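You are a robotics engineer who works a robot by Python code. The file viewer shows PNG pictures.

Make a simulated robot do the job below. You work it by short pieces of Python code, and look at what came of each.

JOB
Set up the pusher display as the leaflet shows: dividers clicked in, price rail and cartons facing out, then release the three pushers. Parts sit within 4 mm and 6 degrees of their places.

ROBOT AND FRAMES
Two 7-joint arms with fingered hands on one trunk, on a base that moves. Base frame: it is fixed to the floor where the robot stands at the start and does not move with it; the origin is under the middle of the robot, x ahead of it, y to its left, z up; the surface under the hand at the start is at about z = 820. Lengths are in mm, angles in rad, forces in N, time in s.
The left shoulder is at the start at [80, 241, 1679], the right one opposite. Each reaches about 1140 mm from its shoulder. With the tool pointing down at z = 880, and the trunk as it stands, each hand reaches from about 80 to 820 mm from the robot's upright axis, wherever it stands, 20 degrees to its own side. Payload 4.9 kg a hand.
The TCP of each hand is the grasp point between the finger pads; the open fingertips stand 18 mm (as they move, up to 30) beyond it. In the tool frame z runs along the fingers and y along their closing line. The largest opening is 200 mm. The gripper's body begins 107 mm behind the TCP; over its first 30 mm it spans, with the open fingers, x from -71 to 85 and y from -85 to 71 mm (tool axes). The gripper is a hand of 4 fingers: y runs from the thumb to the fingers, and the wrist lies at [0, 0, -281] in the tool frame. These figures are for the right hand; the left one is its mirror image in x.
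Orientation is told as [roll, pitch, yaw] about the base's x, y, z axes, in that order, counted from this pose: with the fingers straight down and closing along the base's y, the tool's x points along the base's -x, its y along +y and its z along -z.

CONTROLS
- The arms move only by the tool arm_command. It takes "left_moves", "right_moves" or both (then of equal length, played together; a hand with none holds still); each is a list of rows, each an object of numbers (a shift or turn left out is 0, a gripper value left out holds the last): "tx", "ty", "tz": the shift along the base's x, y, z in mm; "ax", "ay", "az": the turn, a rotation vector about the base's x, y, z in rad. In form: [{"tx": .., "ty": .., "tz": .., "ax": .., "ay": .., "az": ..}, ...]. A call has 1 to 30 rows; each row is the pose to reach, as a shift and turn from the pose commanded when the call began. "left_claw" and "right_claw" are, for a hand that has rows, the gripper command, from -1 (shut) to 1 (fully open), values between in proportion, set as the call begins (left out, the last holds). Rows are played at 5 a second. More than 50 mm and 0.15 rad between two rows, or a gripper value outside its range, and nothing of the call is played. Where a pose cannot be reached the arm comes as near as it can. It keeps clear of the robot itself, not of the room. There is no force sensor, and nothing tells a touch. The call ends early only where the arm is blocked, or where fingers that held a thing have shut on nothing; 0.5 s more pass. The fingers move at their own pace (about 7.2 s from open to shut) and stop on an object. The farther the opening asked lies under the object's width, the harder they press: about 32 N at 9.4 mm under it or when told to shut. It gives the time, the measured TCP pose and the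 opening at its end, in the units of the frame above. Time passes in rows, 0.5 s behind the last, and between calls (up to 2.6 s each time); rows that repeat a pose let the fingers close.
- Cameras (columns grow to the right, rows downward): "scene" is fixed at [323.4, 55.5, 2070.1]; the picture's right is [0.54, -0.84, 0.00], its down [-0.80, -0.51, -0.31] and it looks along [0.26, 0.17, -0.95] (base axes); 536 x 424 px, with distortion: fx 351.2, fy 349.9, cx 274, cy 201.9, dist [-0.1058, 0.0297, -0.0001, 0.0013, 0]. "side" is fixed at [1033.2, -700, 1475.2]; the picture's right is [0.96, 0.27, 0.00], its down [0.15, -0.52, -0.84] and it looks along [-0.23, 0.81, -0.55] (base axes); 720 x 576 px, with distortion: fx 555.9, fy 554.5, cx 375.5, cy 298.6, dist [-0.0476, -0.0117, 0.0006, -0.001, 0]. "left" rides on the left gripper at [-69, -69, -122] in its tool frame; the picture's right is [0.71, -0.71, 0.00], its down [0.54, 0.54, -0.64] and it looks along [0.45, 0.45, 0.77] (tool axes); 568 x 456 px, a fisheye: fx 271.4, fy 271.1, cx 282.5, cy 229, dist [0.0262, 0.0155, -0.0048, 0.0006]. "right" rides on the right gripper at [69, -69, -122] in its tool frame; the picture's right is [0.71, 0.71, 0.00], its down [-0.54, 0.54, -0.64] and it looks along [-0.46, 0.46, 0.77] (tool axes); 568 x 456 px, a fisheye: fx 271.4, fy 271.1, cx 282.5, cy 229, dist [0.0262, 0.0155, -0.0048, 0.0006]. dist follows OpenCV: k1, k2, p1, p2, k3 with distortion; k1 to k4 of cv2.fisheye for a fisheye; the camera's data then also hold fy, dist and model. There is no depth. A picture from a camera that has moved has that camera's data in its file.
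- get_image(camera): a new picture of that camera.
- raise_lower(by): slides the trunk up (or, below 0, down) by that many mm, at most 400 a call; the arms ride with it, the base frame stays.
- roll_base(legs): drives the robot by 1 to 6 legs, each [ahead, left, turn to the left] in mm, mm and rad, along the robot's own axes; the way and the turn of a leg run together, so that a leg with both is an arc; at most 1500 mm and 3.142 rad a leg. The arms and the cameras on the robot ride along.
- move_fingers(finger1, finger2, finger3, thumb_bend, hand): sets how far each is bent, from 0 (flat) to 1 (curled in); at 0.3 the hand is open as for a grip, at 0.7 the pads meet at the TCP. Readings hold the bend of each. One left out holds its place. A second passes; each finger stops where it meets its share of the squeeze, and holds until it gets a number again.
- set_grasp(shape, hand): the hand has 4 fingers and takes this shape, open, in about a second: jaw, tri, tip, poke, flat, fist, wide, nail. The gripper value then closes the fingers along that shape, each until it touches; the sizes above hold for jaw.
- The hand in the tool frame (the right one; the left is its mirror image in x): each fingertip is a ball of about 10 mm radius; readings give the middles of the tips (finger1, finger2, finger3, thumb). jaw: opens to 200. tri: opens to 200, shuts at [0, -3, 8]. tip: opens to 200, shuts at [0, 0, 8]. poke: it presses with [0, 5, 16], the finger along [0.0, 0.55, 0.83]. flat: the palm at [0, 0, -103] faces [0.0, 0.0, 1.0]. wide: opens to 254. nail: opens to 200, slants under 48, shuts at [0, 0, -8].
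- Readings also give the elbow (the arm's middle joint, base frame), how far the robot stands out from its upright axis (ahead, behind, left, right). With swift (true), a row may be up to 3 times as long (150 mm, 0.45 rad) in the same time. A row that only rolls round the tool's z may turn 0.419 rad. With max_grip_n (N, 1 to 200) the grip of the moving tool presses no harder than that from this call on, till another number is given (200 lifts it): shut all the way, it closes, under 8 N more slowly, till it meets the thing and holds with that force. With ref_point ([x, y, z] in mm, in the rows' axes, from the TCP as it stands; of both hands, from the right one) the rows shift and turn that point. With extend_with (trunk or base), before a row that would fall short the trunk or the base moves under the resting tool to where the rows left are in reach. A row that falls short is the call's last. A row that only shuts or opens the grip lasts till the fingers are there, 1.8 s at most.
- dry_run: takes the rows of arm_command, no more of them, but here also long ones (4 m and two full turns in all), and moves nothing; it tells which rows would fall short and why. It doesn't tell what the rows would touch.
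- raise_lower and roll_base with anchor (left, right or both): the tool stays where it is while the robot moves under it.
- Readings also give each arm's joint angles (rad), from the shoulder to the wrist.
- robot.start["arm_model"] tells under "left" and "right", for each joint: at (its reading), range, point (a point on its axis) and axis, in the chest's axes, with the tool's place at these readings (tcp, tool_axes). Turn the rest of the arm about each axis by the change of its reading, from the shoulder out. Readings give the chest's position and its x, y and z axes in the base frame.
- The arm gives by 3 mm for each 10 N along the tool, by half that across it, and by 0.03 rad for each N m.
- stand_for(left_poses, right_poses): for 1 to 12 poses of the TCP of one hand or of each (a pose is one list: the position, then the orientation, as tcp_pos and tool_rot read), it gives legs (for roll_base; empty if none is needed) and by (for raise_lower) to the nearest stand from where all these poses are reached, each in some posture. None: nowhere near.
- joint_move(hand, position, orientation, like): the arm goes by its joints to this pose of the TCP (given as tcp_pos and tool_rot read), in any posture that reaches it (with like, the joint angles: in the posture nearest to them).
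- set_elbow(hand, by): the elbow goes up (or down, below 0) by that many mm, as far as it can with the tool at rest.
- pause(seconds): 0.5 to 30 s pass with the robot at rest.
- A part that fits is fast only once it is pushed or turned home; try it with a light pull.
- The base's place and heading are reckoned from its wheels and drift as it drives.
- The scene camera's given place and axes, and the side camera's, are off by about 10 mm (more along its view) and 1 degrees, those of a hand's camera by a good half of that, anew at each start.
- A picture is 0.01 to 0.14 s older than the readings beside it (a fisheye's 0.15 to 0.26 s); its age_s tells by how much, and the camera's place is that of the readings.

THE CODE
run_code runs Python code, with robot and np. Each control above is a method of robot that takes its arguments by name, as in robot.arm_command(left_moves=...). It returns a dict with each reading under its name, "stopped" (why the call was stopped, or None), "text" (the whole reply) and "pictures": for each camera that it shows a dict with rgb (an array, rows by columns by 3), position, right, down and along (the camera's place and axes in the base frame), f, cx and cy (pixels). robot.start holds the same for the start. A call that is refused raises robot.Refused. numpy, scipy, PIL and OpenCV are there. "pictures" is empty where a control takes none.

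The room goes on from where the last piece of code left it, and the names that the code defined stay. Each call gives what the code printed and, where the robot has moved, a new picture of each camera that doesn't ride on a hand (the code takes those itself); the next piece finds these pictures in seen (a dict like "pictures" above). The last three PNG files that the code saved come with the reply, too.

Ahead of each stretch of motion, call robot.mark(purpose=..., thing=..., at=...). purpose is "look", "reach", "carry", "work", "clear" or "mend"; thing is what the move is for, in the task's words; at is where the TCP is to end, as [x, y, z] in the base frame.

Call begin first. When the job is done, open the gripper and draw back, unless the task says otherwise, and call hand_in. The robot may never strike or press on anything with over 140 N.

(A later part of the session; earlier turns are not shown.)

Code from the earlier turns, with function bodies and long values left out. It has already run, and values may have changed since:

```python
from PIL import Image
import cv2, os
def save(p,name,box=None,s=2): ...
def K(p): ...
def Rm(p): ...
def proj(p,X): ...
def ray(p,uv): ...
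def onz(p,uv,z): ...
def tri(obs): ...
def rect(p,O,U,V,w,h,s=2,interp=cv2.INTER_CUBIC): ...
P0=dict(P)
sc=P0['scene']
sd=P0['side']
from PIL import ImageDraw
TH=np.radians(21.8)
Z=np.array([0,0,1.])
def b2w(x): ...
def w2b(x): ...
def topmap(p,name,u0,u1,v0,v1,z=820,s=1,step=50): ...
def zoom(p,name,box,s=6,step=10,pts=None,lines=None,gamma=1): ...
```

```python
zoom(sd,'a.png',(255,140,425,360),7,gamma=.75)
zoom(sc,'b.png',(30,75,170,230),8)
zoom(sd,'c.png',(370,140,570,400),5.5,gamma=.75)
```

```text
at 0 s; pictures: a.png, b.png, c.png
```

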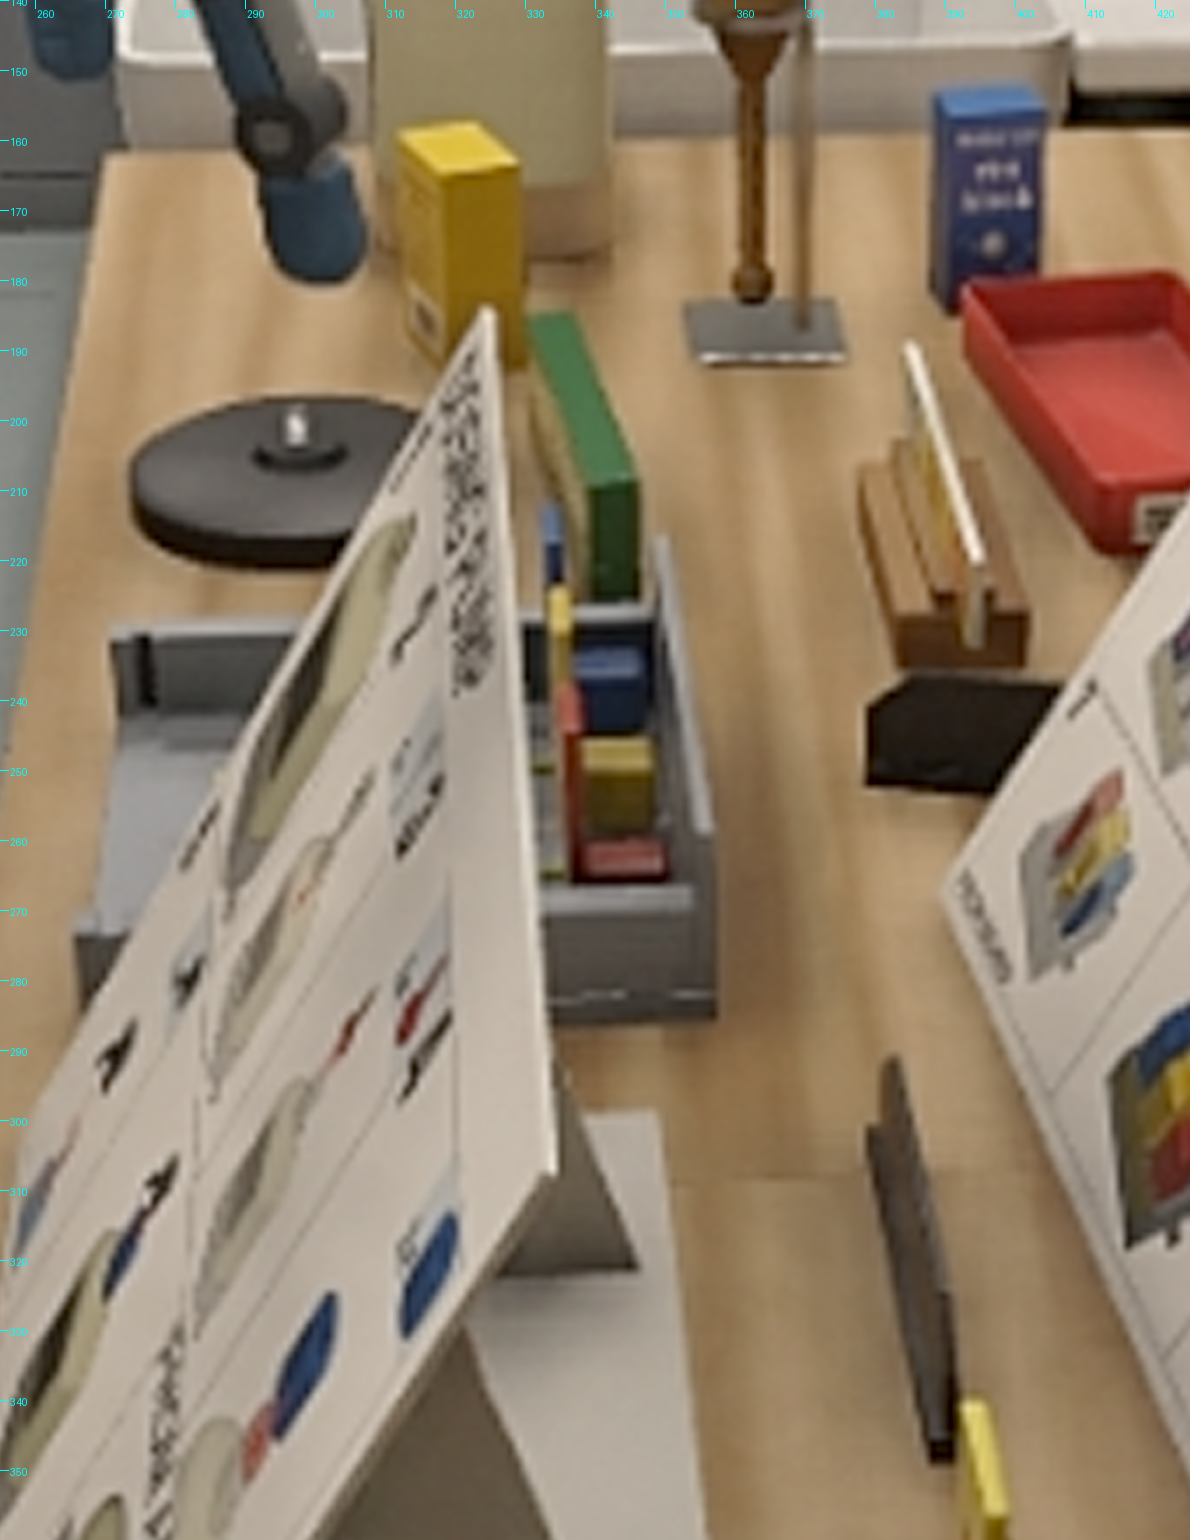

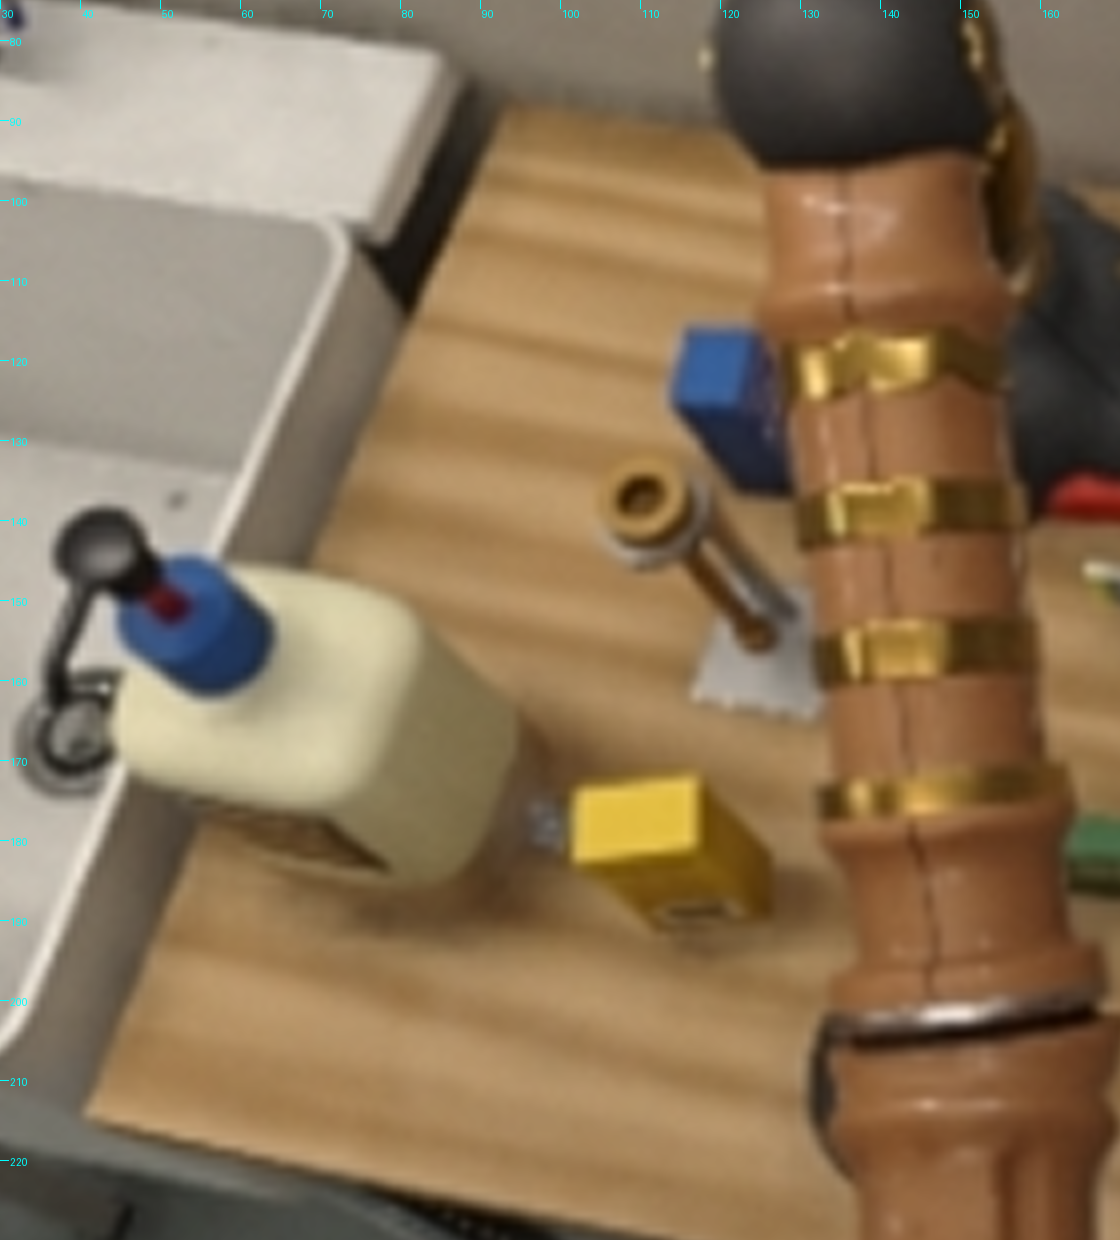

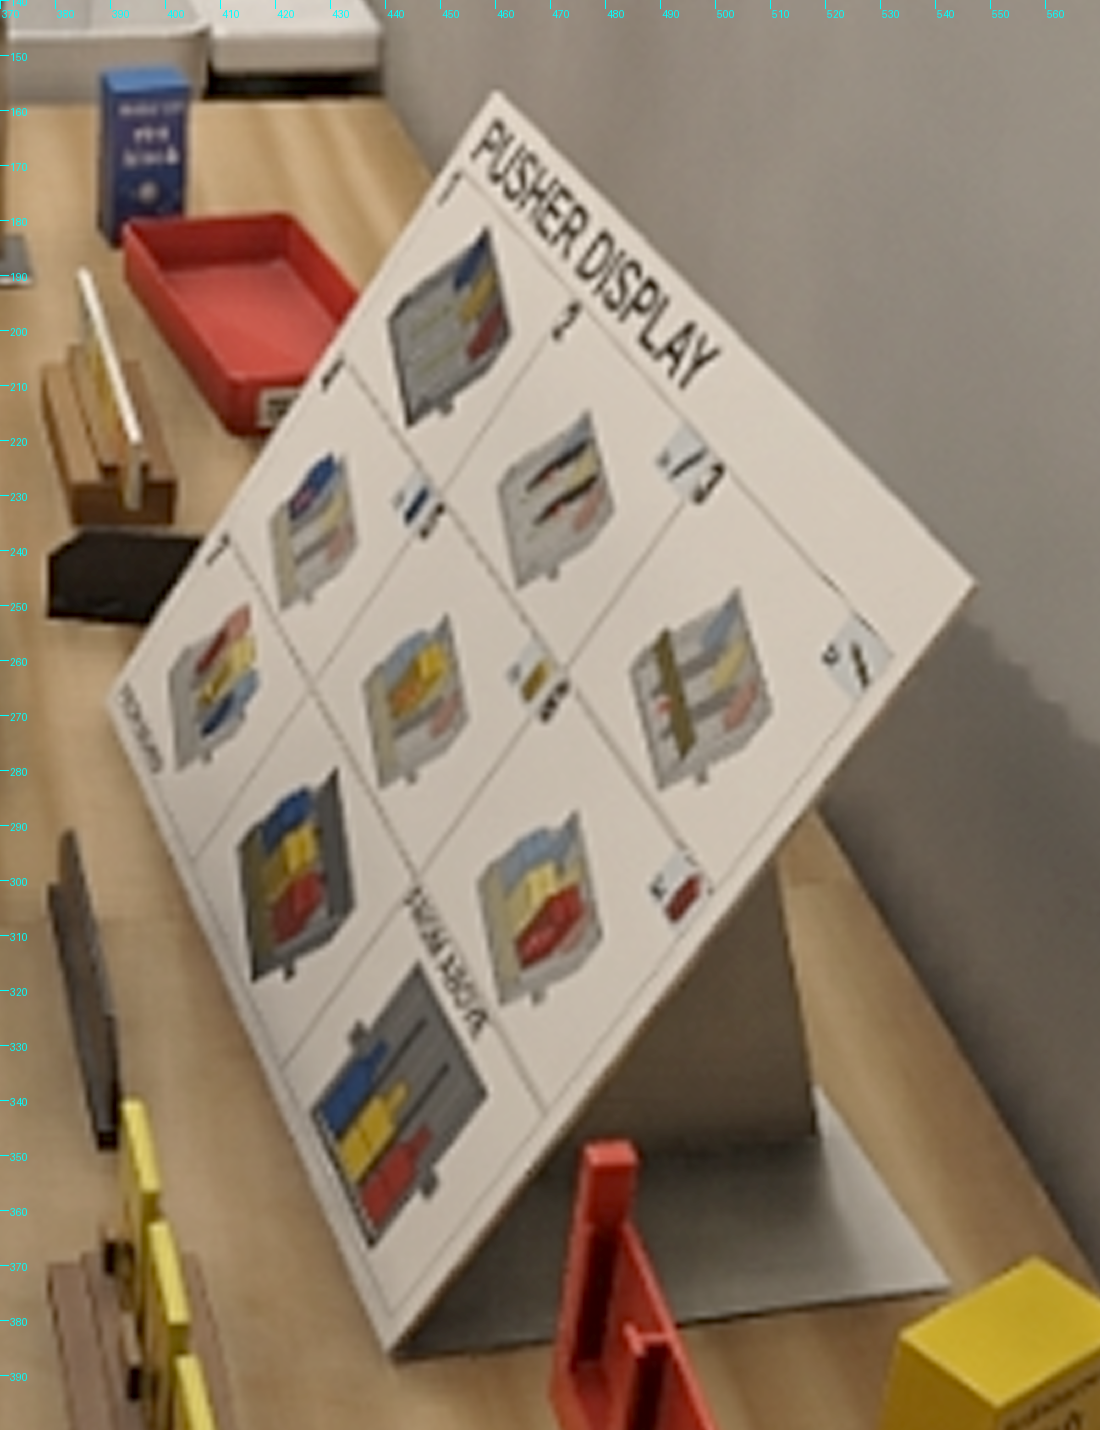

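```python
from scipy.spatial.transform import Rotation as Ro
from scipy.optimize import least_squares
R0=np.diag([-1.,1,-1])
def rot2R(r): return Ro.from_euler('xyz',r).as_matrix()@R0
def R2rot(R): return Ro.from_matrix(R@R0.T).as_euler('xyz')
IM={}  # name -> picture (raw), with 'cam'
for c in P0: IM[c+'0']=dict(P0[c],cam=c,stand=0)
OBS=[]
def add(im,box,s,d):
    for k,(x,y) in d.items(): OBS.append((im,k,np.array([box[0]+x/s,box[1]+y/s])))
add('left0',(290,0),7,dict(sb=(872,598),sy=(1012,365),sr=(1153,124),r1f=(885,457),r1b=(450,188),r2f=(1040,192),pb=(470,317),bwl=(163,393),boltl=(499,620),slotl=(885,746)))
add('right0',(320,130),7,dict(sr=(490,211),sy=(668,311),sb=(817,394),r2f=(546,314),r2b=(337,610),r1f=(721,409),r1b=(513,682),pb=(640,868),py=(487,812),pr=(298,745),bwl=(627,918),slotr=(438,203),dTL=(148,1105),railL=(765,1187),gFR=(768,942)))
OBS.append(('right0','pTL',np.array([321.9,373.1])))
add('scene0',(150,90),8,dict(sb=(456,1140),sy=(602,1166),sr=(753,1197),r1f=(527,1112),r1b=(586,868),r2f=(688,1141),r2b=(741,893),bwl=(456,724),bwr=(918,808),boltl=(391,966),slotl=(383,1124),slotr=(817,1203),pTL=(826,100),pBL=(812,672),dTL=(1022,797),dBL=(945,1303),railL=(124,450),railR=(537,518),py=(648,828),pr=(807,856),pb=(508,802),gFR=(283,750)))
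OBS.append(('right0','dBL',np.array([357.3,123.5])))
add('side0',(220,330),5.5,dict(b2a=(609,779),b2b=(799,775),b2c=(801,903),b2d=(603,907),b2dB=(620,1160),pin=(157,627),dBR=(102,688),y0=(1156,987)))
add('side0',(440,330),5.5,dict(y2a=(516,290),y2b=(651,211),y2c=(749,281),y2d=(611,362),r1a=(809,639),r1b_=(1005,631),r1c=(1065,743),r1d=(860,752),r2a=(399,879),r2b_=(560,778),r2c=(673,884),r2d=(512,990),r1dB=(775,1002),r2aB=(341,1127),r1aB=(729,887)))
add('scene0',(360,100),7,dict(pTR=(126,102),y2a=(194,277),y2b=(249,260),y2c=(295,350),y2d=(240,370),r1b_=(483,286),r1c=(543,296),r1d=(533,378),r2b_=(583,487),r2c=(624,567),r2d=(568,590),r2a=(527,507),r1dB=(458,452),r1aB=(404,437),r2aB=(495,644),b2b=(474,887),b2c=(538,897),b2d=(530,986),b2a=(468,974),b2dB=(452,1020),b2aB=(390,1003),dTR=(377,802),pin=(388,1154),y0=(563,776),wh=(702,836),wh2=(704,768)))
add('right0',(0,10),6,dict(b2d=(227,604),b2a=(310,631),b2b=(304,757),b2c=(225,725),b2dB=(412,516),b2aB=(484,541),pin=(358,328),dBR=(835,205),dTR=(215,1086),y0=(240,897),wh=(155,760),wh2=(166,850),r2d=(212,1160),r2a=(272,1152),r2b_=(322,1255),r2c=(270,1264)))
add('left0',(110,0),4.5,dict(railR=(567,71),railL=(372,664),gFR=(864,497),gBR=(801,478),y1a=(724,1213),y1b=(639,1208),y1c=(643,1111),y1d=(729,1118),y1cB=(658,973),b1a=(180,1111),b1d=(183,1053),tFL=(790,1393),plFL=(471,1033),plFR=(508,925),plBR=(364,878),dpin=(984,866)))
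add('side0',(255,140),7,dict(railL=(910,344),railR=(979,561),gFR=(591,484),gBR=(638,481),y1a=(397,130),y1b=(473,121),y1c=(520,163),y1d=(441,173),y1cB=(527,362),b1a=(933,92),b1b=(1025,86),b1c=(1047,108),b1d=(950,115),tFL=(104,155),plFL=(683,301),plFR=(699,357),plBR=(848,354),dpin=(296,410),pb=(552,514),py=(560,603),pr=(570,708),bwl=(661,537),bwr=(706,830),slotl=(143,632),dTL=(484,309),dTR=(545,1172)))
add('scene0',(30,75),8,dict(y1a=(574,862),y1b=(574,790),y1c=(699,777),y1d=(700,848),b1a=(671,402),b1b=(688,328),b1c=(754,329),b1d=(738,404),tFL=(85,1114),tBL=(510,105),plFL=(692,698)))
add('side0',(370,140),5.5,dict(pTL=(495,91),pTR=(975,581),pBL=(106,700),tBL=(382,97)))
CAMS=['scene','side','left','right']
CAL={c:np.zeros(6) for c in CAMS}   # camera-frame shift, rotvec
STAND={0:np.zeros(3)}  # odometry correction: true = Rz(th)*(rep-c)+c+t
def cor(p,cal=None):
    if isinstance(p,str): p=IM[p]
    x=(CAL if cal is None else cal)[p['cam']]
    R=Rm(p); u_,_,v_=np.linalg.svd(R); R=u_@v_
    q=dict(p); q['position']=p['position']+x[:3]@R
    R2=Ro.from_rotvec(x[3:]).as_matrix().T@R
    q['right'],q['down'],q['along']=R2
    return q
def ba(verbose=True):
    names=sorted({k for _,k,_ in OBS if sum(1 for o in OBS if o[1]==k)>1})
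    X0=np.array([tri([(cor(i),uv) for i,k,uv in OBS if k==n])[0] for n in names])
    idx={n:i for i,n in enumerate(names)}
    g={}
    for i,k,uv in OBS:
        if k in idx: g.setdefault(i,[]).append((idx[k],uv))
    g={i:(np.array([a for a,_ in l]),np.array([b for _,b in l])) for i,l in g.items()}
    sig=np.array([[8,8,15,.015,.015,.015]]*2+[[4,4,6,.008,.008,.008]]*2)
    def res(x):
        cal={c:x[6*j:6*j+6]*sig[j] for j,c in enumerate(CAMS)}; X=x[24:].reshape(-1,3)
        return np.concatenate([((proj(cor(i,cal),X[a])-b)/.4).ravel() for i,(a,b) in g.items()]+[x[:24]])
    s=least_squares(res,np.r_[np.zeros(24),X0.ravel()],loss='soft_l1',f_scale=2)
    for j,c in enumerate(CAMS): CAL[c]=s.x[6*j:6*j+6]*sig[j]; print(c,CAL[c][:3],np.degrees(CAL[c][3:]).round(2).tolist())
    X=s.x[24:].reshape(-1,3)
    if verbose:
      for n in names: print(n,w2b(X[idx[n]]),[(i,round(float(np.linalg.norm(proj(cor(i),X[idx[n]])[0]-uv)),1)) for i,k,uv in OBS if k==n])
    return dict(zip(names,X))
PT=ba()
```

```text
scene [ 5.4 -7.2  1.4] [0.66, 0.89, -0.46]
side [-4.4  0.8 12.2] [0.11, 0.15, -0.54]
left [-1.4  1.4  0.1] [-0.11, 0.36, 0.05]
right [-0.4 -2.  -1.8] [-0.12, -0.26, -0.05]
b1a [-643.   908.3  916. ] [('left0', 0.3), ('side0', 0.3), ('scene0', 0.2)]
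b1b [-648.9  949.2  915.5] [('side0', 0.0), ('scene0', 0.0)]
b1c [-615.5  954.1  916.4] [('side0', 0.0), ('scene0', 0.0)]
b1d [-607.4  910.3  916.9] [('left0', 0.3), ('side0', 0.1), ('scene0', 0.5)]
b2a [560.1 691.3 910.9] [('side0', 0.2), ('scene0', 1.2), ('right0', 0.3)]
b2aB [561.7 692.9 816.7] [('scene0', 0.3), ('right0', 0.2)]
b2b [563.3 734.3 911.6] [('side0', 0.1), ('scene0', 0.1), ('right0', 0.1)]
b2c [597.9 732.  911.2] [('side0', 0.0), ('scene0', 0.9), ('right0', 0.3)]
b2d [594.8 689.2 911. ] [('side0', 0.1), ('scene0', 0.3), ('right0', 0.3)]
b2dB [594.6 689.8 817.2] [('side0', 0.2), ('scene0', 0.3), ('right0', 0.2)]
boltl [-250.9  661.6  829.2] [('left0', 0.2), ('scene0', 0.4)]
bwl [-237.7  761.4  890.4] [('left0', 0.1), ('right0', 0.5), ('scene0', 0.5), ('side0', 0.5)]
bwr [-22.6 763.3 890.5] [('scene0', 0.2), ('side0', 0.1)]
dBL [ 30.1 554.4 822.7] [('scene0', 0.7), ('right0', 0.3)]
dBR [444.8 555.4 823.8] [('side0', 0.1), ('right0', 0.1)]
dTL [  29.8  702.5 1082. ] [('right0', 0.2), ('scene0', 0.6), ('side0', 0.2)]
dTR [ 446.4  703.9 1081.2] [('scene0', 0.4), ('right0', 0.1), ('side0', 0.1)]
dpin [-433.4  629.8  861.3] [('left0', 0.2), ('side0', 0.3)]
gBR [-318.2  760.6  876.8] [('left0', 0.3), ('side0', 0.8)]
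gFR [-314.7  741.2  879.5] [('right0', 5.6), ('scene0', 0.6), ('left0', 0.5), ('side0', 0.5)]
pBL [-91.5 845.5 825.9] [('scene0', 0.0), ('side0', 0.0)]
pTL [-106.1  993.5 1083.4] [('right0', 0.3), ('scene0', 0.0), ('side0', 0.2)]
pTR [ 308.5 1032.1 1082.9] [('scene0', 0.1), ('side0', 0.0)]
pb [-199.8  722.9  915.6] [('left0', 0.3), ('right0', 0.7), ('scene0', 0.6), ('side0', 1.0)]
pin [525.  589.9 932.5] [('side0', 0.1), ('scene0', 1.6), ('right0', 0.4)]
plBR [-560.5  862.5  827. ] [('left0', 0.1), ('side0', 0.1)]
plFL [-629.1  794.6  826.6] [('left0', 0.1), ('side0', 0.1), ('scene0', 0.3)]
plFR [-559.4  795.6  828.2] [('left0', 0.3), ('side0', 0.6)]
pr [-64.2 724.2 913.5] [('right0', 0.4), ('scene0', 0.4), ('side0', 0.2)]
py [-134.2  723.3  915.1] [('right0', 0.3), ('scene0', 0.5), ('side0', 0.4)]
r1aB [ 550.8 1030.2  817.6] [('side0', 0.0), ('scene0', 0.1)]
r1b [-171.1  720.8  840.6] [('left0', 0.1), ('right0', 0.2), ('scene0', 0.4)]
r1b_ [ 554.8 1078.   912.3] [('side0', 0.0), ('scene0', 0.1)]
r1c [ 588.7 1076.9  911.6] [('side0', 0.2), ('scene0', 0.6)]
r1d [ 585.1 1027.9  910.5] [('side0', 0.0), ('scene0', 0.1)]
r1dB [ 584.  1029.4  815.2] [('side0', 0.1), ('scene0', 0.3)]
r1f [-170.5  604.1  837.9] [('left0', 0.1), ('right0', 0.3), ('scene0', 0.4)]
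r2a [604.9 912.  906.2] [('side0', 0.3), ('scene0', 11.8), ('right0', 0.7)]
r2aB [608.5 910.  818.6] [('side0', 0.0), ('scene0', 0.1)]
r2b [-100.   723.7  835.3] [('right0', 0.3), ('scene0', 0.5)]
r2b_ [586.6 954.5 912.4] [('side0', 0.1), ('scene0', 7.2), ('right0', 0.7)]
r2c [617.9 969.1 912.8] [('side0', 0.1), ('scene0', 12.6), ('right0', 0.9)]
r2d [637.9 925.9 908.9] [('side0', 0.2), ('scene0', 8.5), ('right0', 0.5)]
r2f [-96.5 604.3 837.9] [('left0', 0.1), ('right0', 0.1), ('scene0', 0.2)]
railL [-429.8  872.8  883.5] [('right0', 0.6), ('scene0', 0.2), ('left0', 0.2), ('side0', 0.2)]
railR [-226.1  873.7  882.9] [('scene0', 0.3), ('left0', 0.2), ('side0', 0.3)]
sb [-200.3  586.   834.1] [('left0', 0.3), ('right0', 0.2), ('scene0', 0.3)]
slotl [-228.5  579.9  865.2] [('left0', 0.1), ('scene0', 0.2), ('side0', 0.1)]
slotr [-32.1 583.1 862.7] [('right0', 0.1), ('scene0', 0.2)]
sr [-63.5 586.1 833.5] [('left0', 0.2), ('right0', 0.2), ('scene0', 0.1)]
sy [-133.6  586.6  834.4] [('left0', 0.1), ('right0', 0.1), ('scene0', 0.1)]
tBL [-855.7 1116.7  824.9] [('scene0', 0.1), ('side0', 0.1)]
tFL [-855.   527.1  824.3] [('left0', 0.1), ('side0', 0.7), ('scene0', 0.5)]
wh [728.8 816.9 822.9] [('scene0', 0.3), ('right0', 0.2)]
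wh2 [728.9 858.2 822.7] [('scene0', 0.0), ('right0', 0.0)]
y0 [614.8 808.4 895.1] [('side0', 0.1), ('scene0', 0.0), ('right0', 0.2)]
y1a [-603.4  671.6  918. ] [('left0', 0.2), ('side0', 0.2), ('scene0', 0.0)]
y1b [-617.1  705.4  916.2] [('left0', 0.1), ('side0', 0.2), ('scene0', 0.1)]
y1c [-561.   723.1  916.2] [('left0', 0.0), ('side0', 0.1), ('scene0', 0.1)]
y1cB [-559.1  723.5  828.1] [('left0', 0.1), ('side0', 0.1)]
y1d [-549.9  690.2  916.9] [('left0', 0.2), ('side0', 0.0), ('scene0', 0.4)]
y2a [ 403.2 1010.8  893.9] [('side0', 0.3), ('scene0', 11.6)]
y2b [ 418.3 1036.8  933.5] [('side0', 0.3), ('scene0', 3.8)]
y2c [ 445.  1053.7  929.7] [('side0', 0.3), ('scene0', 11.2)]
y2d [ 430.2 1028.6  889.2] [('side0', 0.3), ('scene0', 3.9)]
at 0 s; pictures: none, as the robot has not moved
```

```python
OBS[:]=[o for o in OBS if not (o[0]=='scene0' and o[1] in('y2a','y2b','y2c','y2d','r2a','r2b_','r2c','r2d','pin')) and not(o[0]=='right0' and o[1]=='gFR')]
add('scene0',(360,100),7,dict(y2a=(240,370),y2b=(194,277),y2c=(249,260),y2d=(295,350),r2a=(568,590),r2b_=(529,507),r2c=(583,487),r2d=(624,567)))
LEVEL=[(['b2aB','b2dB','r1aB','r1dB','r2aB','tBL','tFL','y1cB'],820,3),(['b1a','b1b','b1c','b1d','b2a','b2b','b2c','b2d'],None,0),(['y1a','y1b','y1c','y1d','y2a','y2b','y2c','y2d'],None,0),(['dTL','dTR','pTL','pTR'],None,0),(['sb','sy','sr'],None,0),(['r1f','r1b','r2f','r2b'],None,0),(['railL','railR'],None,0),(['slotl','slotr'],None,0),(['pb','py','pr'],None,0)]
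def ba(verbose=True):
    names=sorted({k for _,k,_ in OBS if sum(1 for o in OBS if o[1]==k)>1})
    X0=np.array([tri([(cor(i),uv) for i,k,uv in OBS if k==n])[0] for n in names])
    idx={n:i for i,n in enumerate(names)}
    g={}
    for i,k,uv in OBS:
        if k in idx: g.setdefault(i,[]).append((idx[k],uv))
    g={i:(np.array([a for a,_ in l]),np.array([b for _,b in l])) for i,l in g.items()}
    sig=np.array([[8,8,15,.015,.015,.015]]*2+[[4,4,6,.008,.008,.008]]*2)
    def res(x):
        cal={c:x[6*j:6*j+6]*sig[j] for j,c in enumerate(CAMS)}; X=x[24:].reshape(-1,3)
        ex=[]
        for l,z,sz in LEVEL:
            zz=X[[idx[k] for k in l],2]; ex.append((zz-zz.mean())/.3)
            if z: ex.append([(zz.mean()-z)/sz])
        return np.concatenate([((proj(cor(i,cal),X[a])-b)/.4).ravel() for i,(a,b) in g.items()]+[x[:24]]+ex)
    s=least_squares(res,np.r_[np.zeros(24),X0.ravel()],loss='soft_l1',f_scale=2)
    for j,c in enumerate(CAMS): CAL[c]=s.x[6*j:6*j+6]*sig[j]; print(c,CAL[c][:3],np.degrees(CAL[c][3:]).round(2).tolist())
    X=s.x[24:].reshape(-1,3)
    if verbose:
      for n in names: print(n,w2b(X[idx[n]]),max(round(float(np.linalg.norm(proj(cor(i),X[idx[n]])[0]-uv)),1) for i,k,uv in OBS if k==n))
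    return dict(zip(names,X))
PT=ba()
# rectified leaflet from side and scene
a,b,c=PT['pTL'],PT['pTR'],PT['pBL']
LU=(b-a)/np.linalg.norm(b-a); LV=(c-a)/np.linalg.norm(c-a)
print(np.linalg.norm(b-a),np.linalg.norm(c-a))
Image.fromarray(rect(cor('side0'),a,LU,LV,420,300,3.5)).save('a.png')
r=robot.dry_run(left_moves=[dict(tx=50,ty=-50,tz=-50)]); print(r['text']); print(r.keys())
```

```text
scene [ 2.4 -6.   1.4] [0.66, 1.13, -0.54]
side [-5.1 -2.2 10.7] [-0.13, 0.16, -0.56]
left [-1.3  0.7  1.3] [0.16, 0.5, 0.13]
right [-1.4 -1.5 -2.7] [0.07, -0.39, -0.15]
b1a [-640.4  907.4  913.2] 0.4
b1b [-645.8  948.1  913.2] 0.3
b1c [-613.4  953.3  913.2] 0.1
b1d [-605.9  909.6  913.2] 0.5
b2a [562.6 690.6 913.2] 1.2
b2aB [563.9 691.7 819.8] 0.4
b2b [565.6 733.6 913.3] 0.2
b2c [600.1 731.3 913.2] 0.9
b2d [597.1 688.5 913.2] 0.3
b2dB [597.5 689.  819.8] 0.3
boltl [-248.6  661.   827.2] 0.3
bwl [-235.7  760.9  888.4] 0.5
bwr [-20.3 762.6 889.6] 0.2
dBL [ 32.7 553.8 822.1] 0.6
dBR [447.7 554.8 825.3] 0.1
dTL [  32.1  701.7 1082.4] 0.6
dTR [ 448.1  703.4 1082.6] 0.2
dpin [-431.5  629.   858.4] 0.3
gBR [-316.4  760.   874.3] 0.8
gFR [-313.7  739.7  875.2] 0.3
pBL [-88.9 844.8 824.8] 0.0
pTL [-104.1  992.6 1082.5] 0.3
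pTR [ 309.3 1031.7 1082.6] 0.3
pb [-198.   722.4  913.7] 1.0
pin [528.  589.6 934.8] 0.2
plBR [-558.5  861.8  823.5] 0.1
plFL [-626.8  793.9  823.1] 0.3
plFR [-557.4  794.8  824.8] 0.6
pr [-61.3 723.4 913.6] 0.5
py [-132.1  722.9  913.6] 0.5
r1aB [ 553.6 1029.1  819.8] 0.1
r1b [-168.9  720.2  837.4] 0.5
r1b_ [ 557.1 1077.   914.2] 0.2
r1c [ 591.  1075.8  913.7] 0.7
r1d [ 587.4 1026.9  912.5] 0.2
r1dB [ 588.  1027.3  819.7] 0.6
r1f [-168.1  603.6  837.3] 0.4
r2a [608.8 910.  910. ] 1.0
r2aB [610.7 909.5 819.8] 0.3
r2b [-96.  721.8 837.3] 0.6
r2b_ [587.9 953.6 913. ] 1.0
r2c [618.4 969.3 912.8] 0.6
r2d [640.8 925.  912. ] 0.2
r2f [-94.  603.7 837.3] 0.2
railL [-428.   872.3  880.9] 0.5
railR [-224.3  873.3  880.9] 0.2
sb [-197.9  585.4  832.9] 0.3
slotl [-226.4  579.1  863.3] 0.2
slotr [-29.2 582.3 863.2] 0.3
sr [-61.  585.6 832.9] 0.2
sy [-131.2  585.9  833. ] 0.2
tBL [-854.1 1116.3  819.8] 0.1
tFL [-852.4  526.3  819.8] 0.7
wh [731.7 816.2 825.2] 0.4
wh2 [732.  857.7 824.8] 0.0
y0 [617.2 807.6 897.3] 0.2
y1a [-602.7  670.7  913.4] 0.3
y1b [-614.7  704.8  913.3] 0.3
y1c [-558.9  722.5  913.3] 0.1
y1cB [-561.   722.1  819.9] 1.0
y1d [-548.4  689.5  913.3] 0.4
y2a [425.8 999.  913.4] 0.3
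y2b [ 396.9 1048.9  913.4] 0.1
y2c [ 427.6 1065.4  913.3] 0.3
y2d [ 455.4 1015.3  913.3] 0.2
415.2345478102916 297.4689522422537
every row is in reach
left fingertips at the last pose, as now bent (base frame): [[756.0, 532.0, 1087.0], [646.0, 642.0, 1087.0], [536.0, 532.0, 1087.0], [646.0, 422.0, 1087.0]]
dict_keys(['stopped', 'text', 'every row is in reach', 'left fingertips at the last pose, as now bent (base frame)', 'pictures'])
at 0 s; pictures: scene, side, a.png
```

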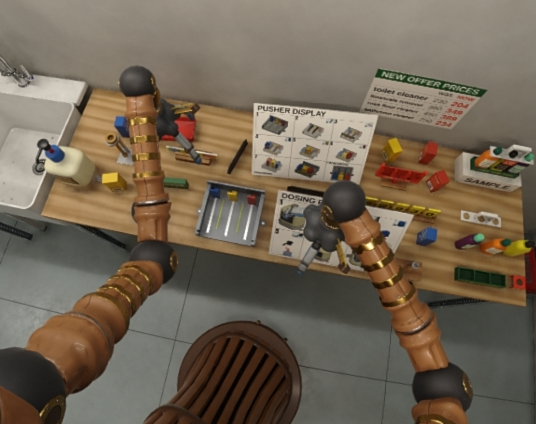

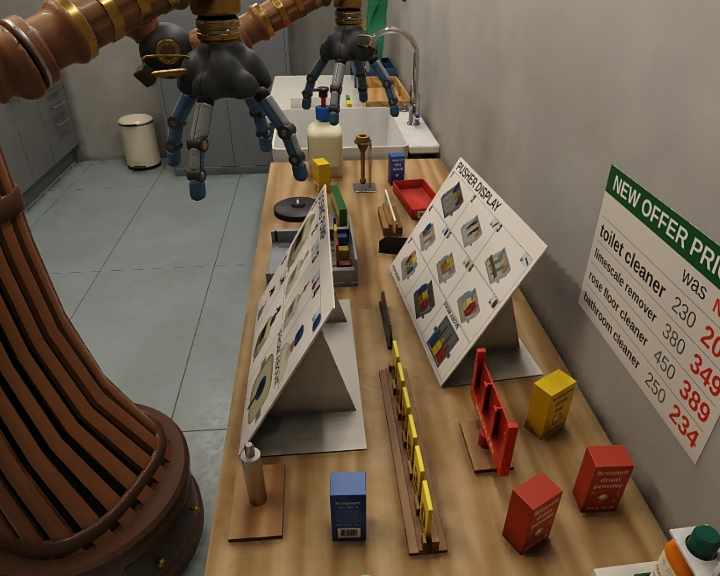

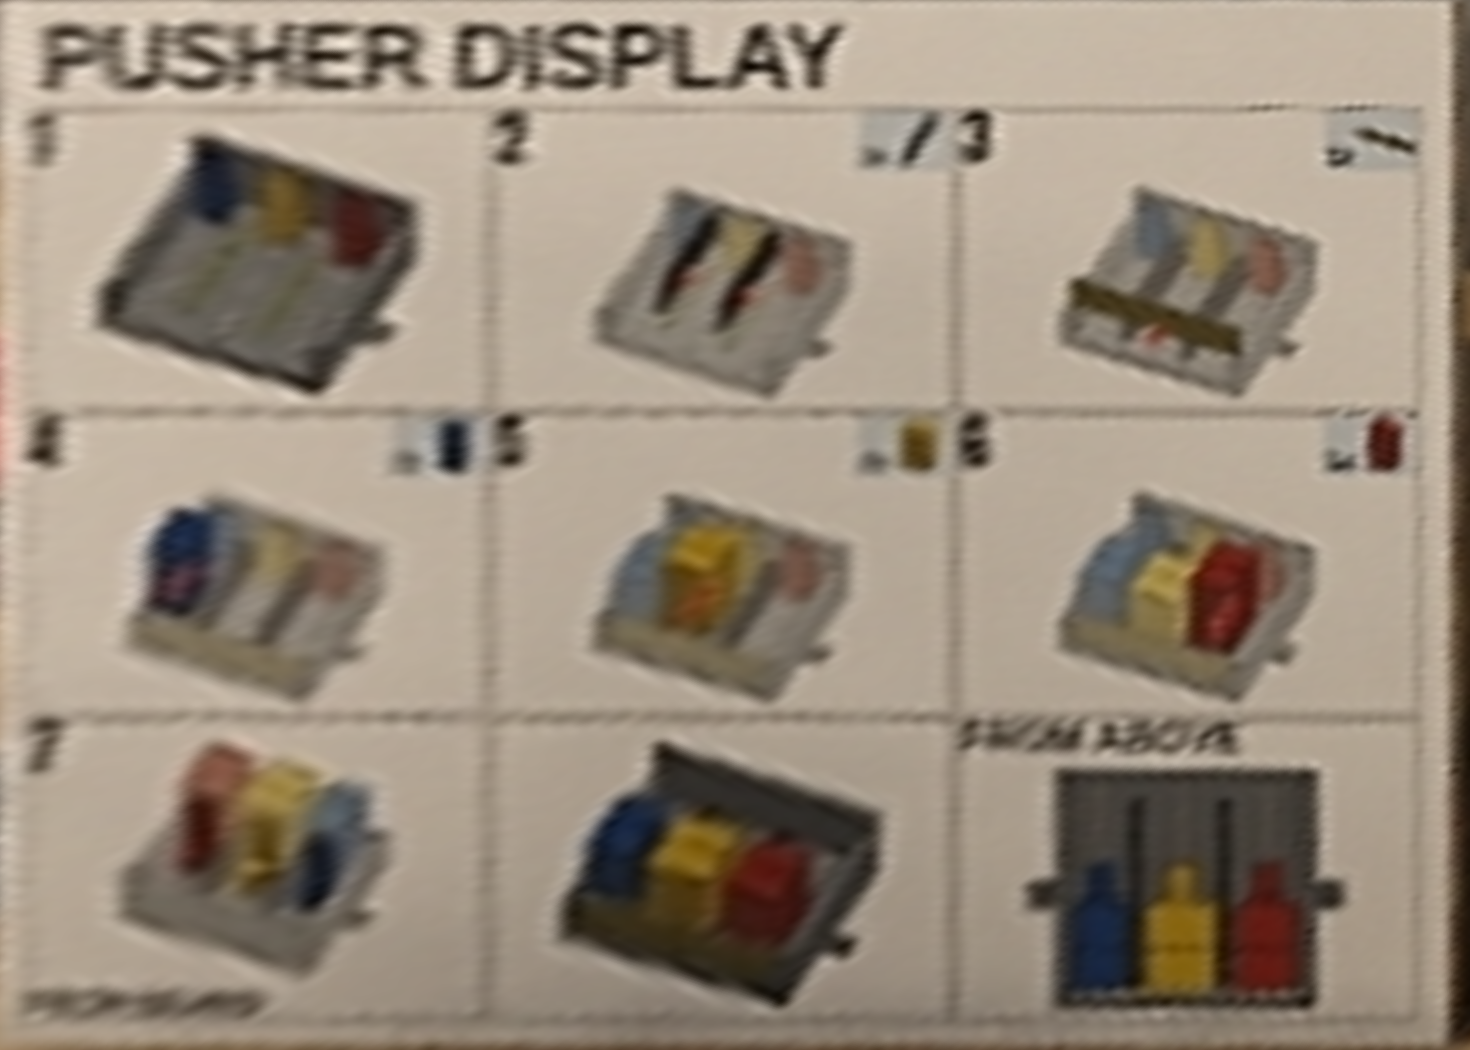

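```python
s_=cor('side0')
for uv in [(0,140),(20,185),(24,212),(45,255),(70,305),(100,358),(150,422),(205,500)]:
    d=ray(s_,uv)[0]; o=s_['position']; t=-(o[:2]@d[:2])/(d[:2]@d[:2]); X=o+t*d
    print(uv,round(np.hypot(*X[:2])),round(X[2]))
def px(box,s,*xy): return np.array(box)+np.array(xy,float)/s
print('A side bottom',w2b(onz(s_,px((255,140),7,(866,785),(1000,793)),820)))
print('B side bottom',w2b(onz(s_,px((255,140),7,(930,1465),(957,1463),(867,1125)),820)))
print('A scene bottom',w2b(onz(cor('scene0'),px((150,90),8,(636,672),(781,420)),820)))
print('A top chamfer',w2b(tri([(s_,px((255,140),7,(910,674))[0]),(cor('right0'),px((320,130),7,(356,930))[0])])[0]))
print('A far top',w2b(tri([(cor('scene0'),px((150,90),8,(764,391))[0]),(cor('right0'),px((320,130),7,(95,1142))[0])])[0]))
print('A right bottom',w2b(onz(cor('right0'),px((320,130),7,(330,863)),820)))
zoom(sd,'a.png',(110,0,330,210),5,gamma=.7)
zoom(sd,'b.png',(365,280,410,360),14,gamma=.5)
zoom(sc,'c.png',(215,130,335,205),10,gamma=.5)
```

```text
(0, 140) 111 1159
(20, 185) 119 1067
(24, 212) 110 1011
(45, 255) 121 909
(70, 305) 135 777
(100, 358) 159 615
(150, 422) 225 373
(205, 500) 310 11
A side bottom [[-173.2  829.   820. ]
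 [-163.6  875.1  820. ]]
B side bottom [[209.1 806.3 820. ]
 [208.9 813.6 820. ]
 [ 42.6 806.7 820. ]]
A scene bottom [[-173.1  830.4  820. ]
 [-133.5  978.5  820. ]]
A top chamfer [-186.3  841.1  849.5]
A far top [-140.9  966.2  862.8]
A right bottom [[-173.2  829.2  820. ]]
at 0 s; pictures: a.png, b.png, c.png
```

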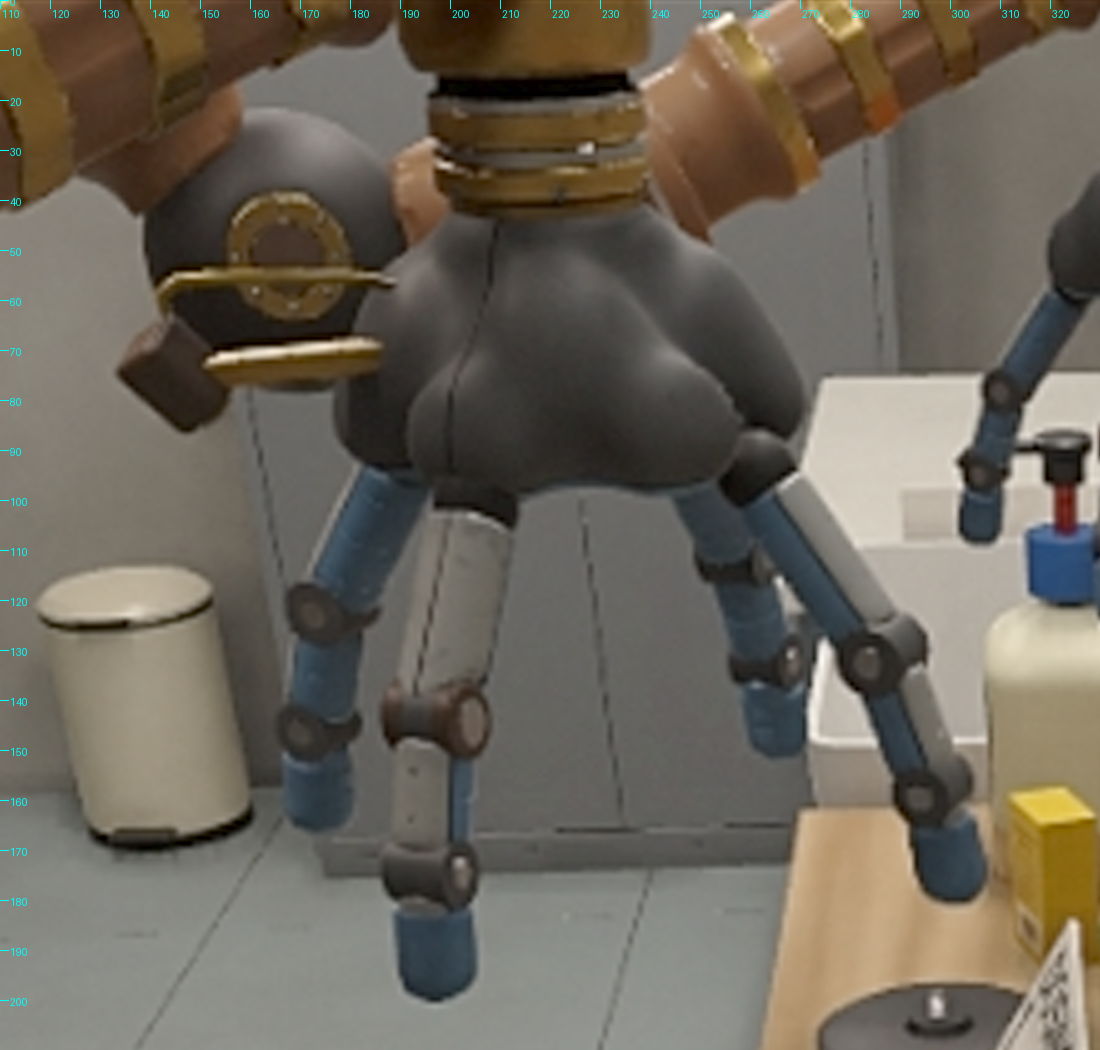

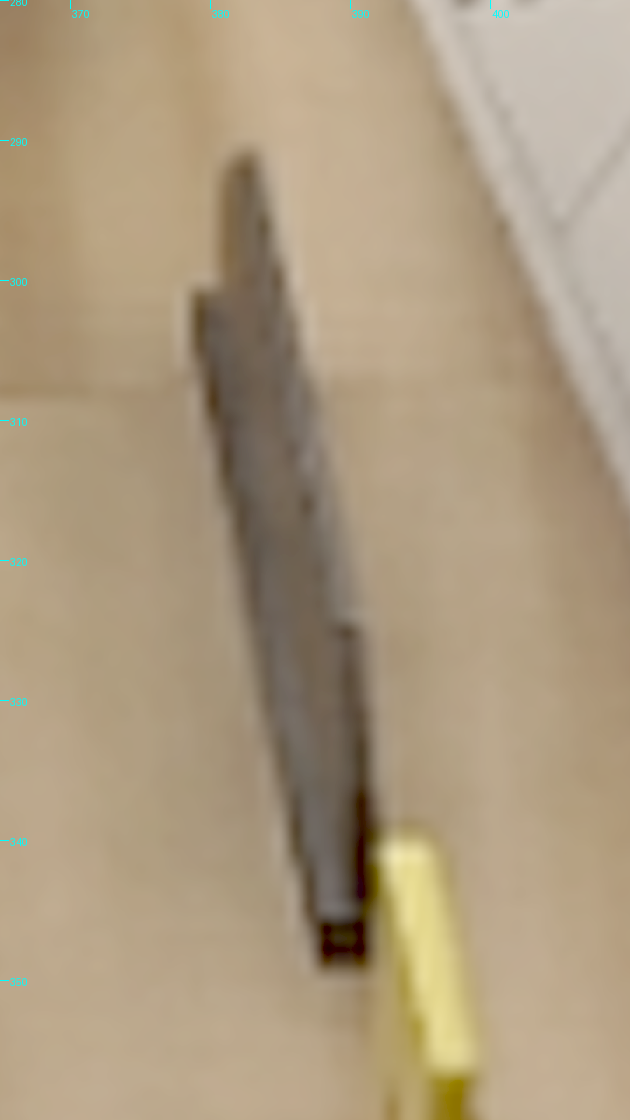

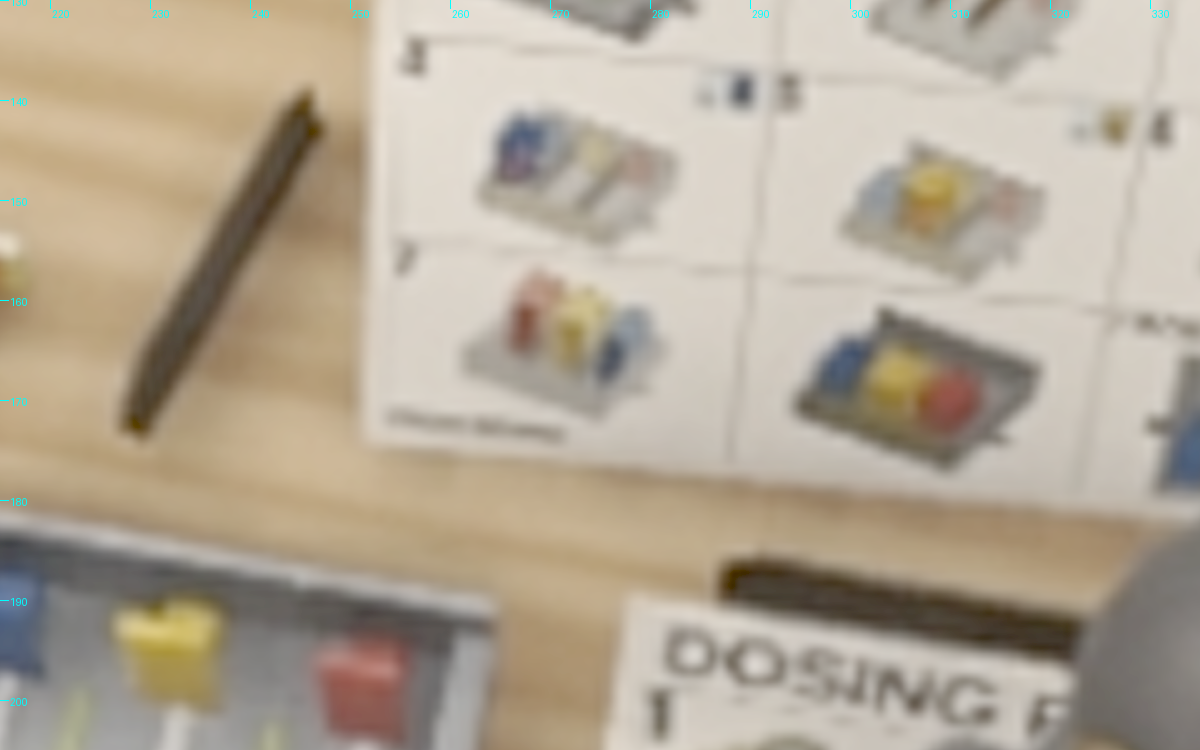

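```python
def Rz(d): return Ro.from_rotvec(Z*np.radians(d)).as_matrix()
def Rax(ax,d): return Ro.from_rotvec(np.array(ax,float)/np.linalg.norm(ax)*np.radians(d)).as_matrix()
def ori(psi): return Rz(psi+np.degrees(TH))@R0
def pose6(b,R): return list(map(float,b2w(b)))+list(map(float,R2rot(R)))
Lp=[pose6([-160,900,858],ori(-195)),pose6([130,810,858],ori(90)),pose6([-168,660,870],ori(180)),pose6([-627,930,905],ori(7)),pose6([-580,697,905],ori(108)),pose6([-130,580,870],ori(-90))]
Rp=[pose6([572,1052,905],ori(0)),pose6([426,1032,905],ori(30)),pose6([580,711,905],ori(0)),pose6([-198,640,915],ori(0)),pose6([-61,600,915],ori(-90))]
r=robot.stand_for(left_poses=Lp,right_poses=Rp); print(r['text'])
AM=robot.start['arm_model']
def fk(h,q):
    m=AM[h]; R=np.eye(3); t=np.zeros(3); pts=[]
    for i in range(7):
        p=R@np.array(m['point'][i])+t; a=R@np.array(m['axis'][i]); pts.append(p)
        D=Ro.from_rotvec(a/np.linalg.norm(a)*(q[i]-m['at'][i])).as_matrix()
        R=D@R; t=D@(t-p)+p
    return np.array(pts),R@np.array(m['tcp'])+t,R@np.array(m['tool_axes']).T
for e in [.035,.3,.6,1,2.56]:
    q=list(AM['left']['at']); q[3]=e; p,_,_=fk('left',q); print(e,np.linalg.norm(p[5]-p[1]))
topmap(cor('scene0'),'a.png',-1000,1200,-400,900,z=0,s=.6,step=100)
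```

```text
legs: [[525.0, 75.0, 0.0], [0.0, 0.0, 0.262]]
by: -200.0
0.035 861.2673382622555
0.3 862.6822734971241
0.6 846.0713248663557
1 794.5437747036013
2.56 327.5387098859987
at 0 s; pictures: scene, side, a.png
```

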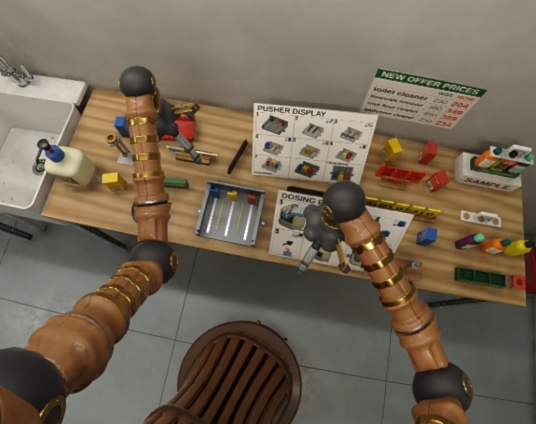

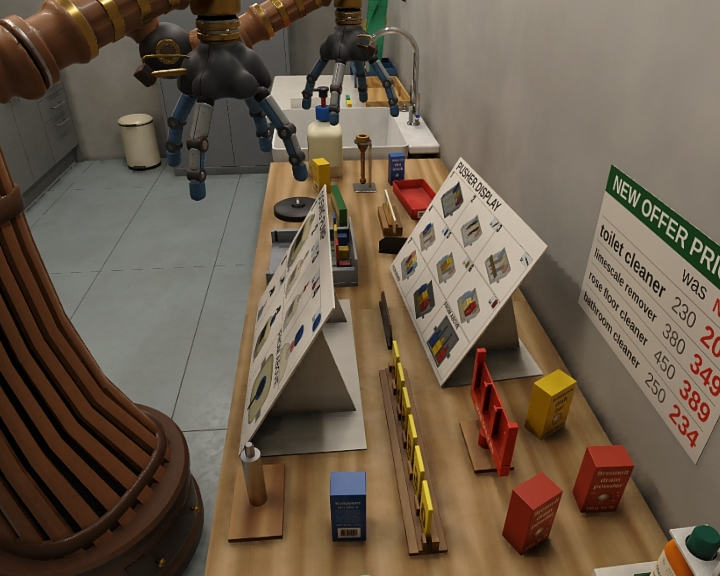

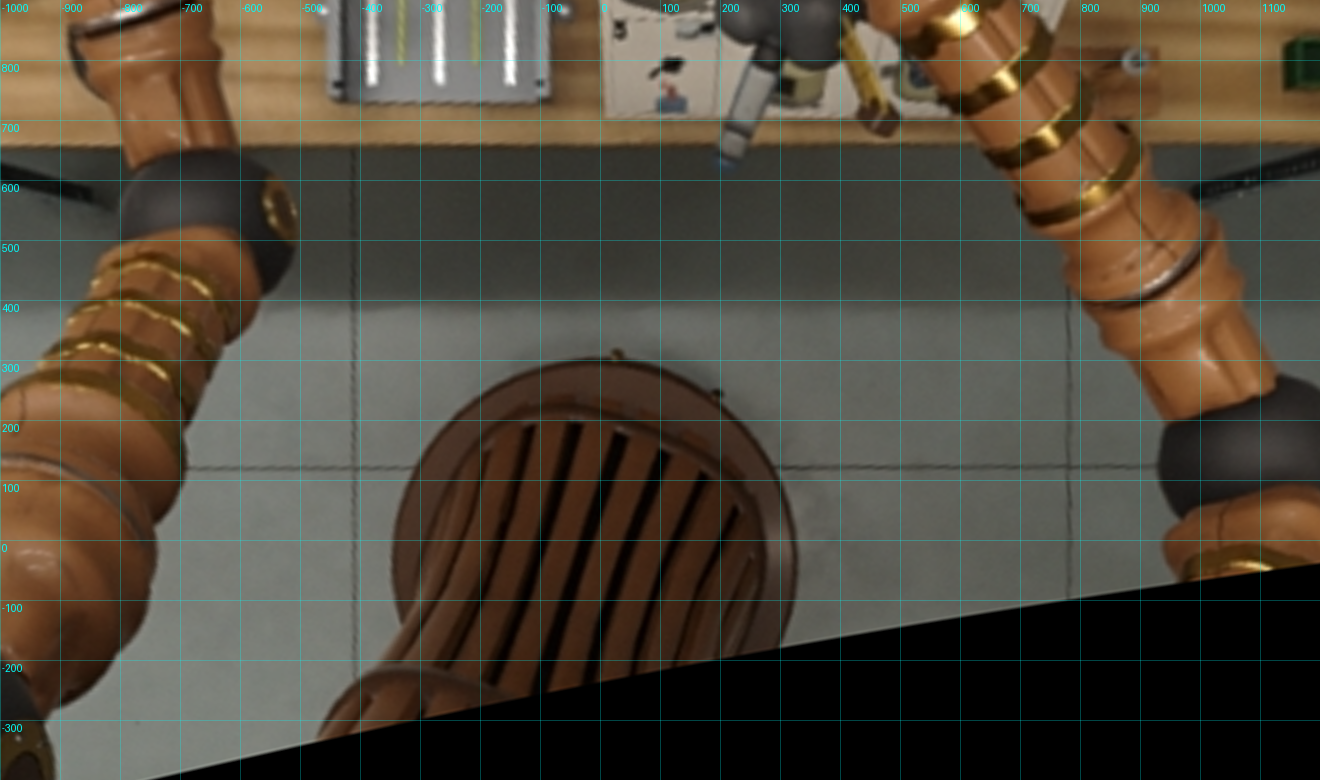

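```python
S=dict(robot.start)
def dry(h,targets):
    p0=np.array(S[h+'_tcp_pos']); Rr=rot2R(S[h+'_tool_rot']); rows=[]
    for b,R in targets:
        d=b2w(b)-p0; a=Ro.from_matrix(R@Rr.T).as_rotvec()
        rows.append(dict(zip(['tx','ty','tz','ax','ay','az'],map(float,np.r_[d,a]))))
    return robot.dry_run(**{h+'_moves':rows})['text']
for v in [740,780,800,820,840]:
    print(v,np.linalg.norm(b2w([-160,v,858+281])-[80,241,1679]),dry('left',[([-160,v,858],ori(-22))]))
for l,rp in [([Lp[0]],None),([Lp[3]],None),(None,[Rp[0]]),(Lp,None),(None,Rp)]:
    kw={}
    if l: kw['left_poses']=l
    if rp: kw['right_poses']=rp
    print(robot.stand_for(**kw)['text'])
```

```text
740 790.4372132777353 every row is in reach
left fingertips at the last pose, as now bent (base frame): [[736.0, 422.0, 851.0], [627.0, 532.0, 851.0], [516.0, 423.0, 851.0], [626.0, 312.0, 851.0]]
780 820.054087833739 every row is in reach
left fingertips at the last pose, as now bent (base frame): [[773.0, 437.0, 851.0], [664.0, 547.0, 851.0], [553.0, 438.0, 851.0], [663.0, 327.0, 851.0]]
800 835.1871445323511 every row is in reach
left fingertips at the last pose, as now bent (base frame): [[792.0, 444.0, 851.0], [682.0, 555.0, 851.0], [572.0, 445.0, 851.0], [681.0, 335.0, 851.0]]
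820 850.5212671129271 every row is in reach
left fingertips at the last pose, as now bent (base frame): [[810.0, 452.0, 851.0], [701.0, 562.0, 851.0], [590.0, 452.0, 851.0], [700.0, 342.0, 851.0]]
840 866.0457754822526 every row is in reach
left fingertips at the last pose, as now bent (base frame): [[829.0, 459.0, 851.0], [719.0, 569.0, 851.0], [609.0, 460.0, 851.0], [719.0, 349.0, 851.0]]
legs: [[150.0, 0.0, 0.0]]
by: -200.0
legs: [[225.0, 225.0, 0.0]]
by: -100.0
legs: [[450.0, 75.0, 0.0]]
by: -300.0
legs: [[300.0, 225.0, 0.0]]
by: -100.0
legs: [[450.0, 75.0, 0.0]]
by: -200.0
at 0 s; pictures: scene, side
```

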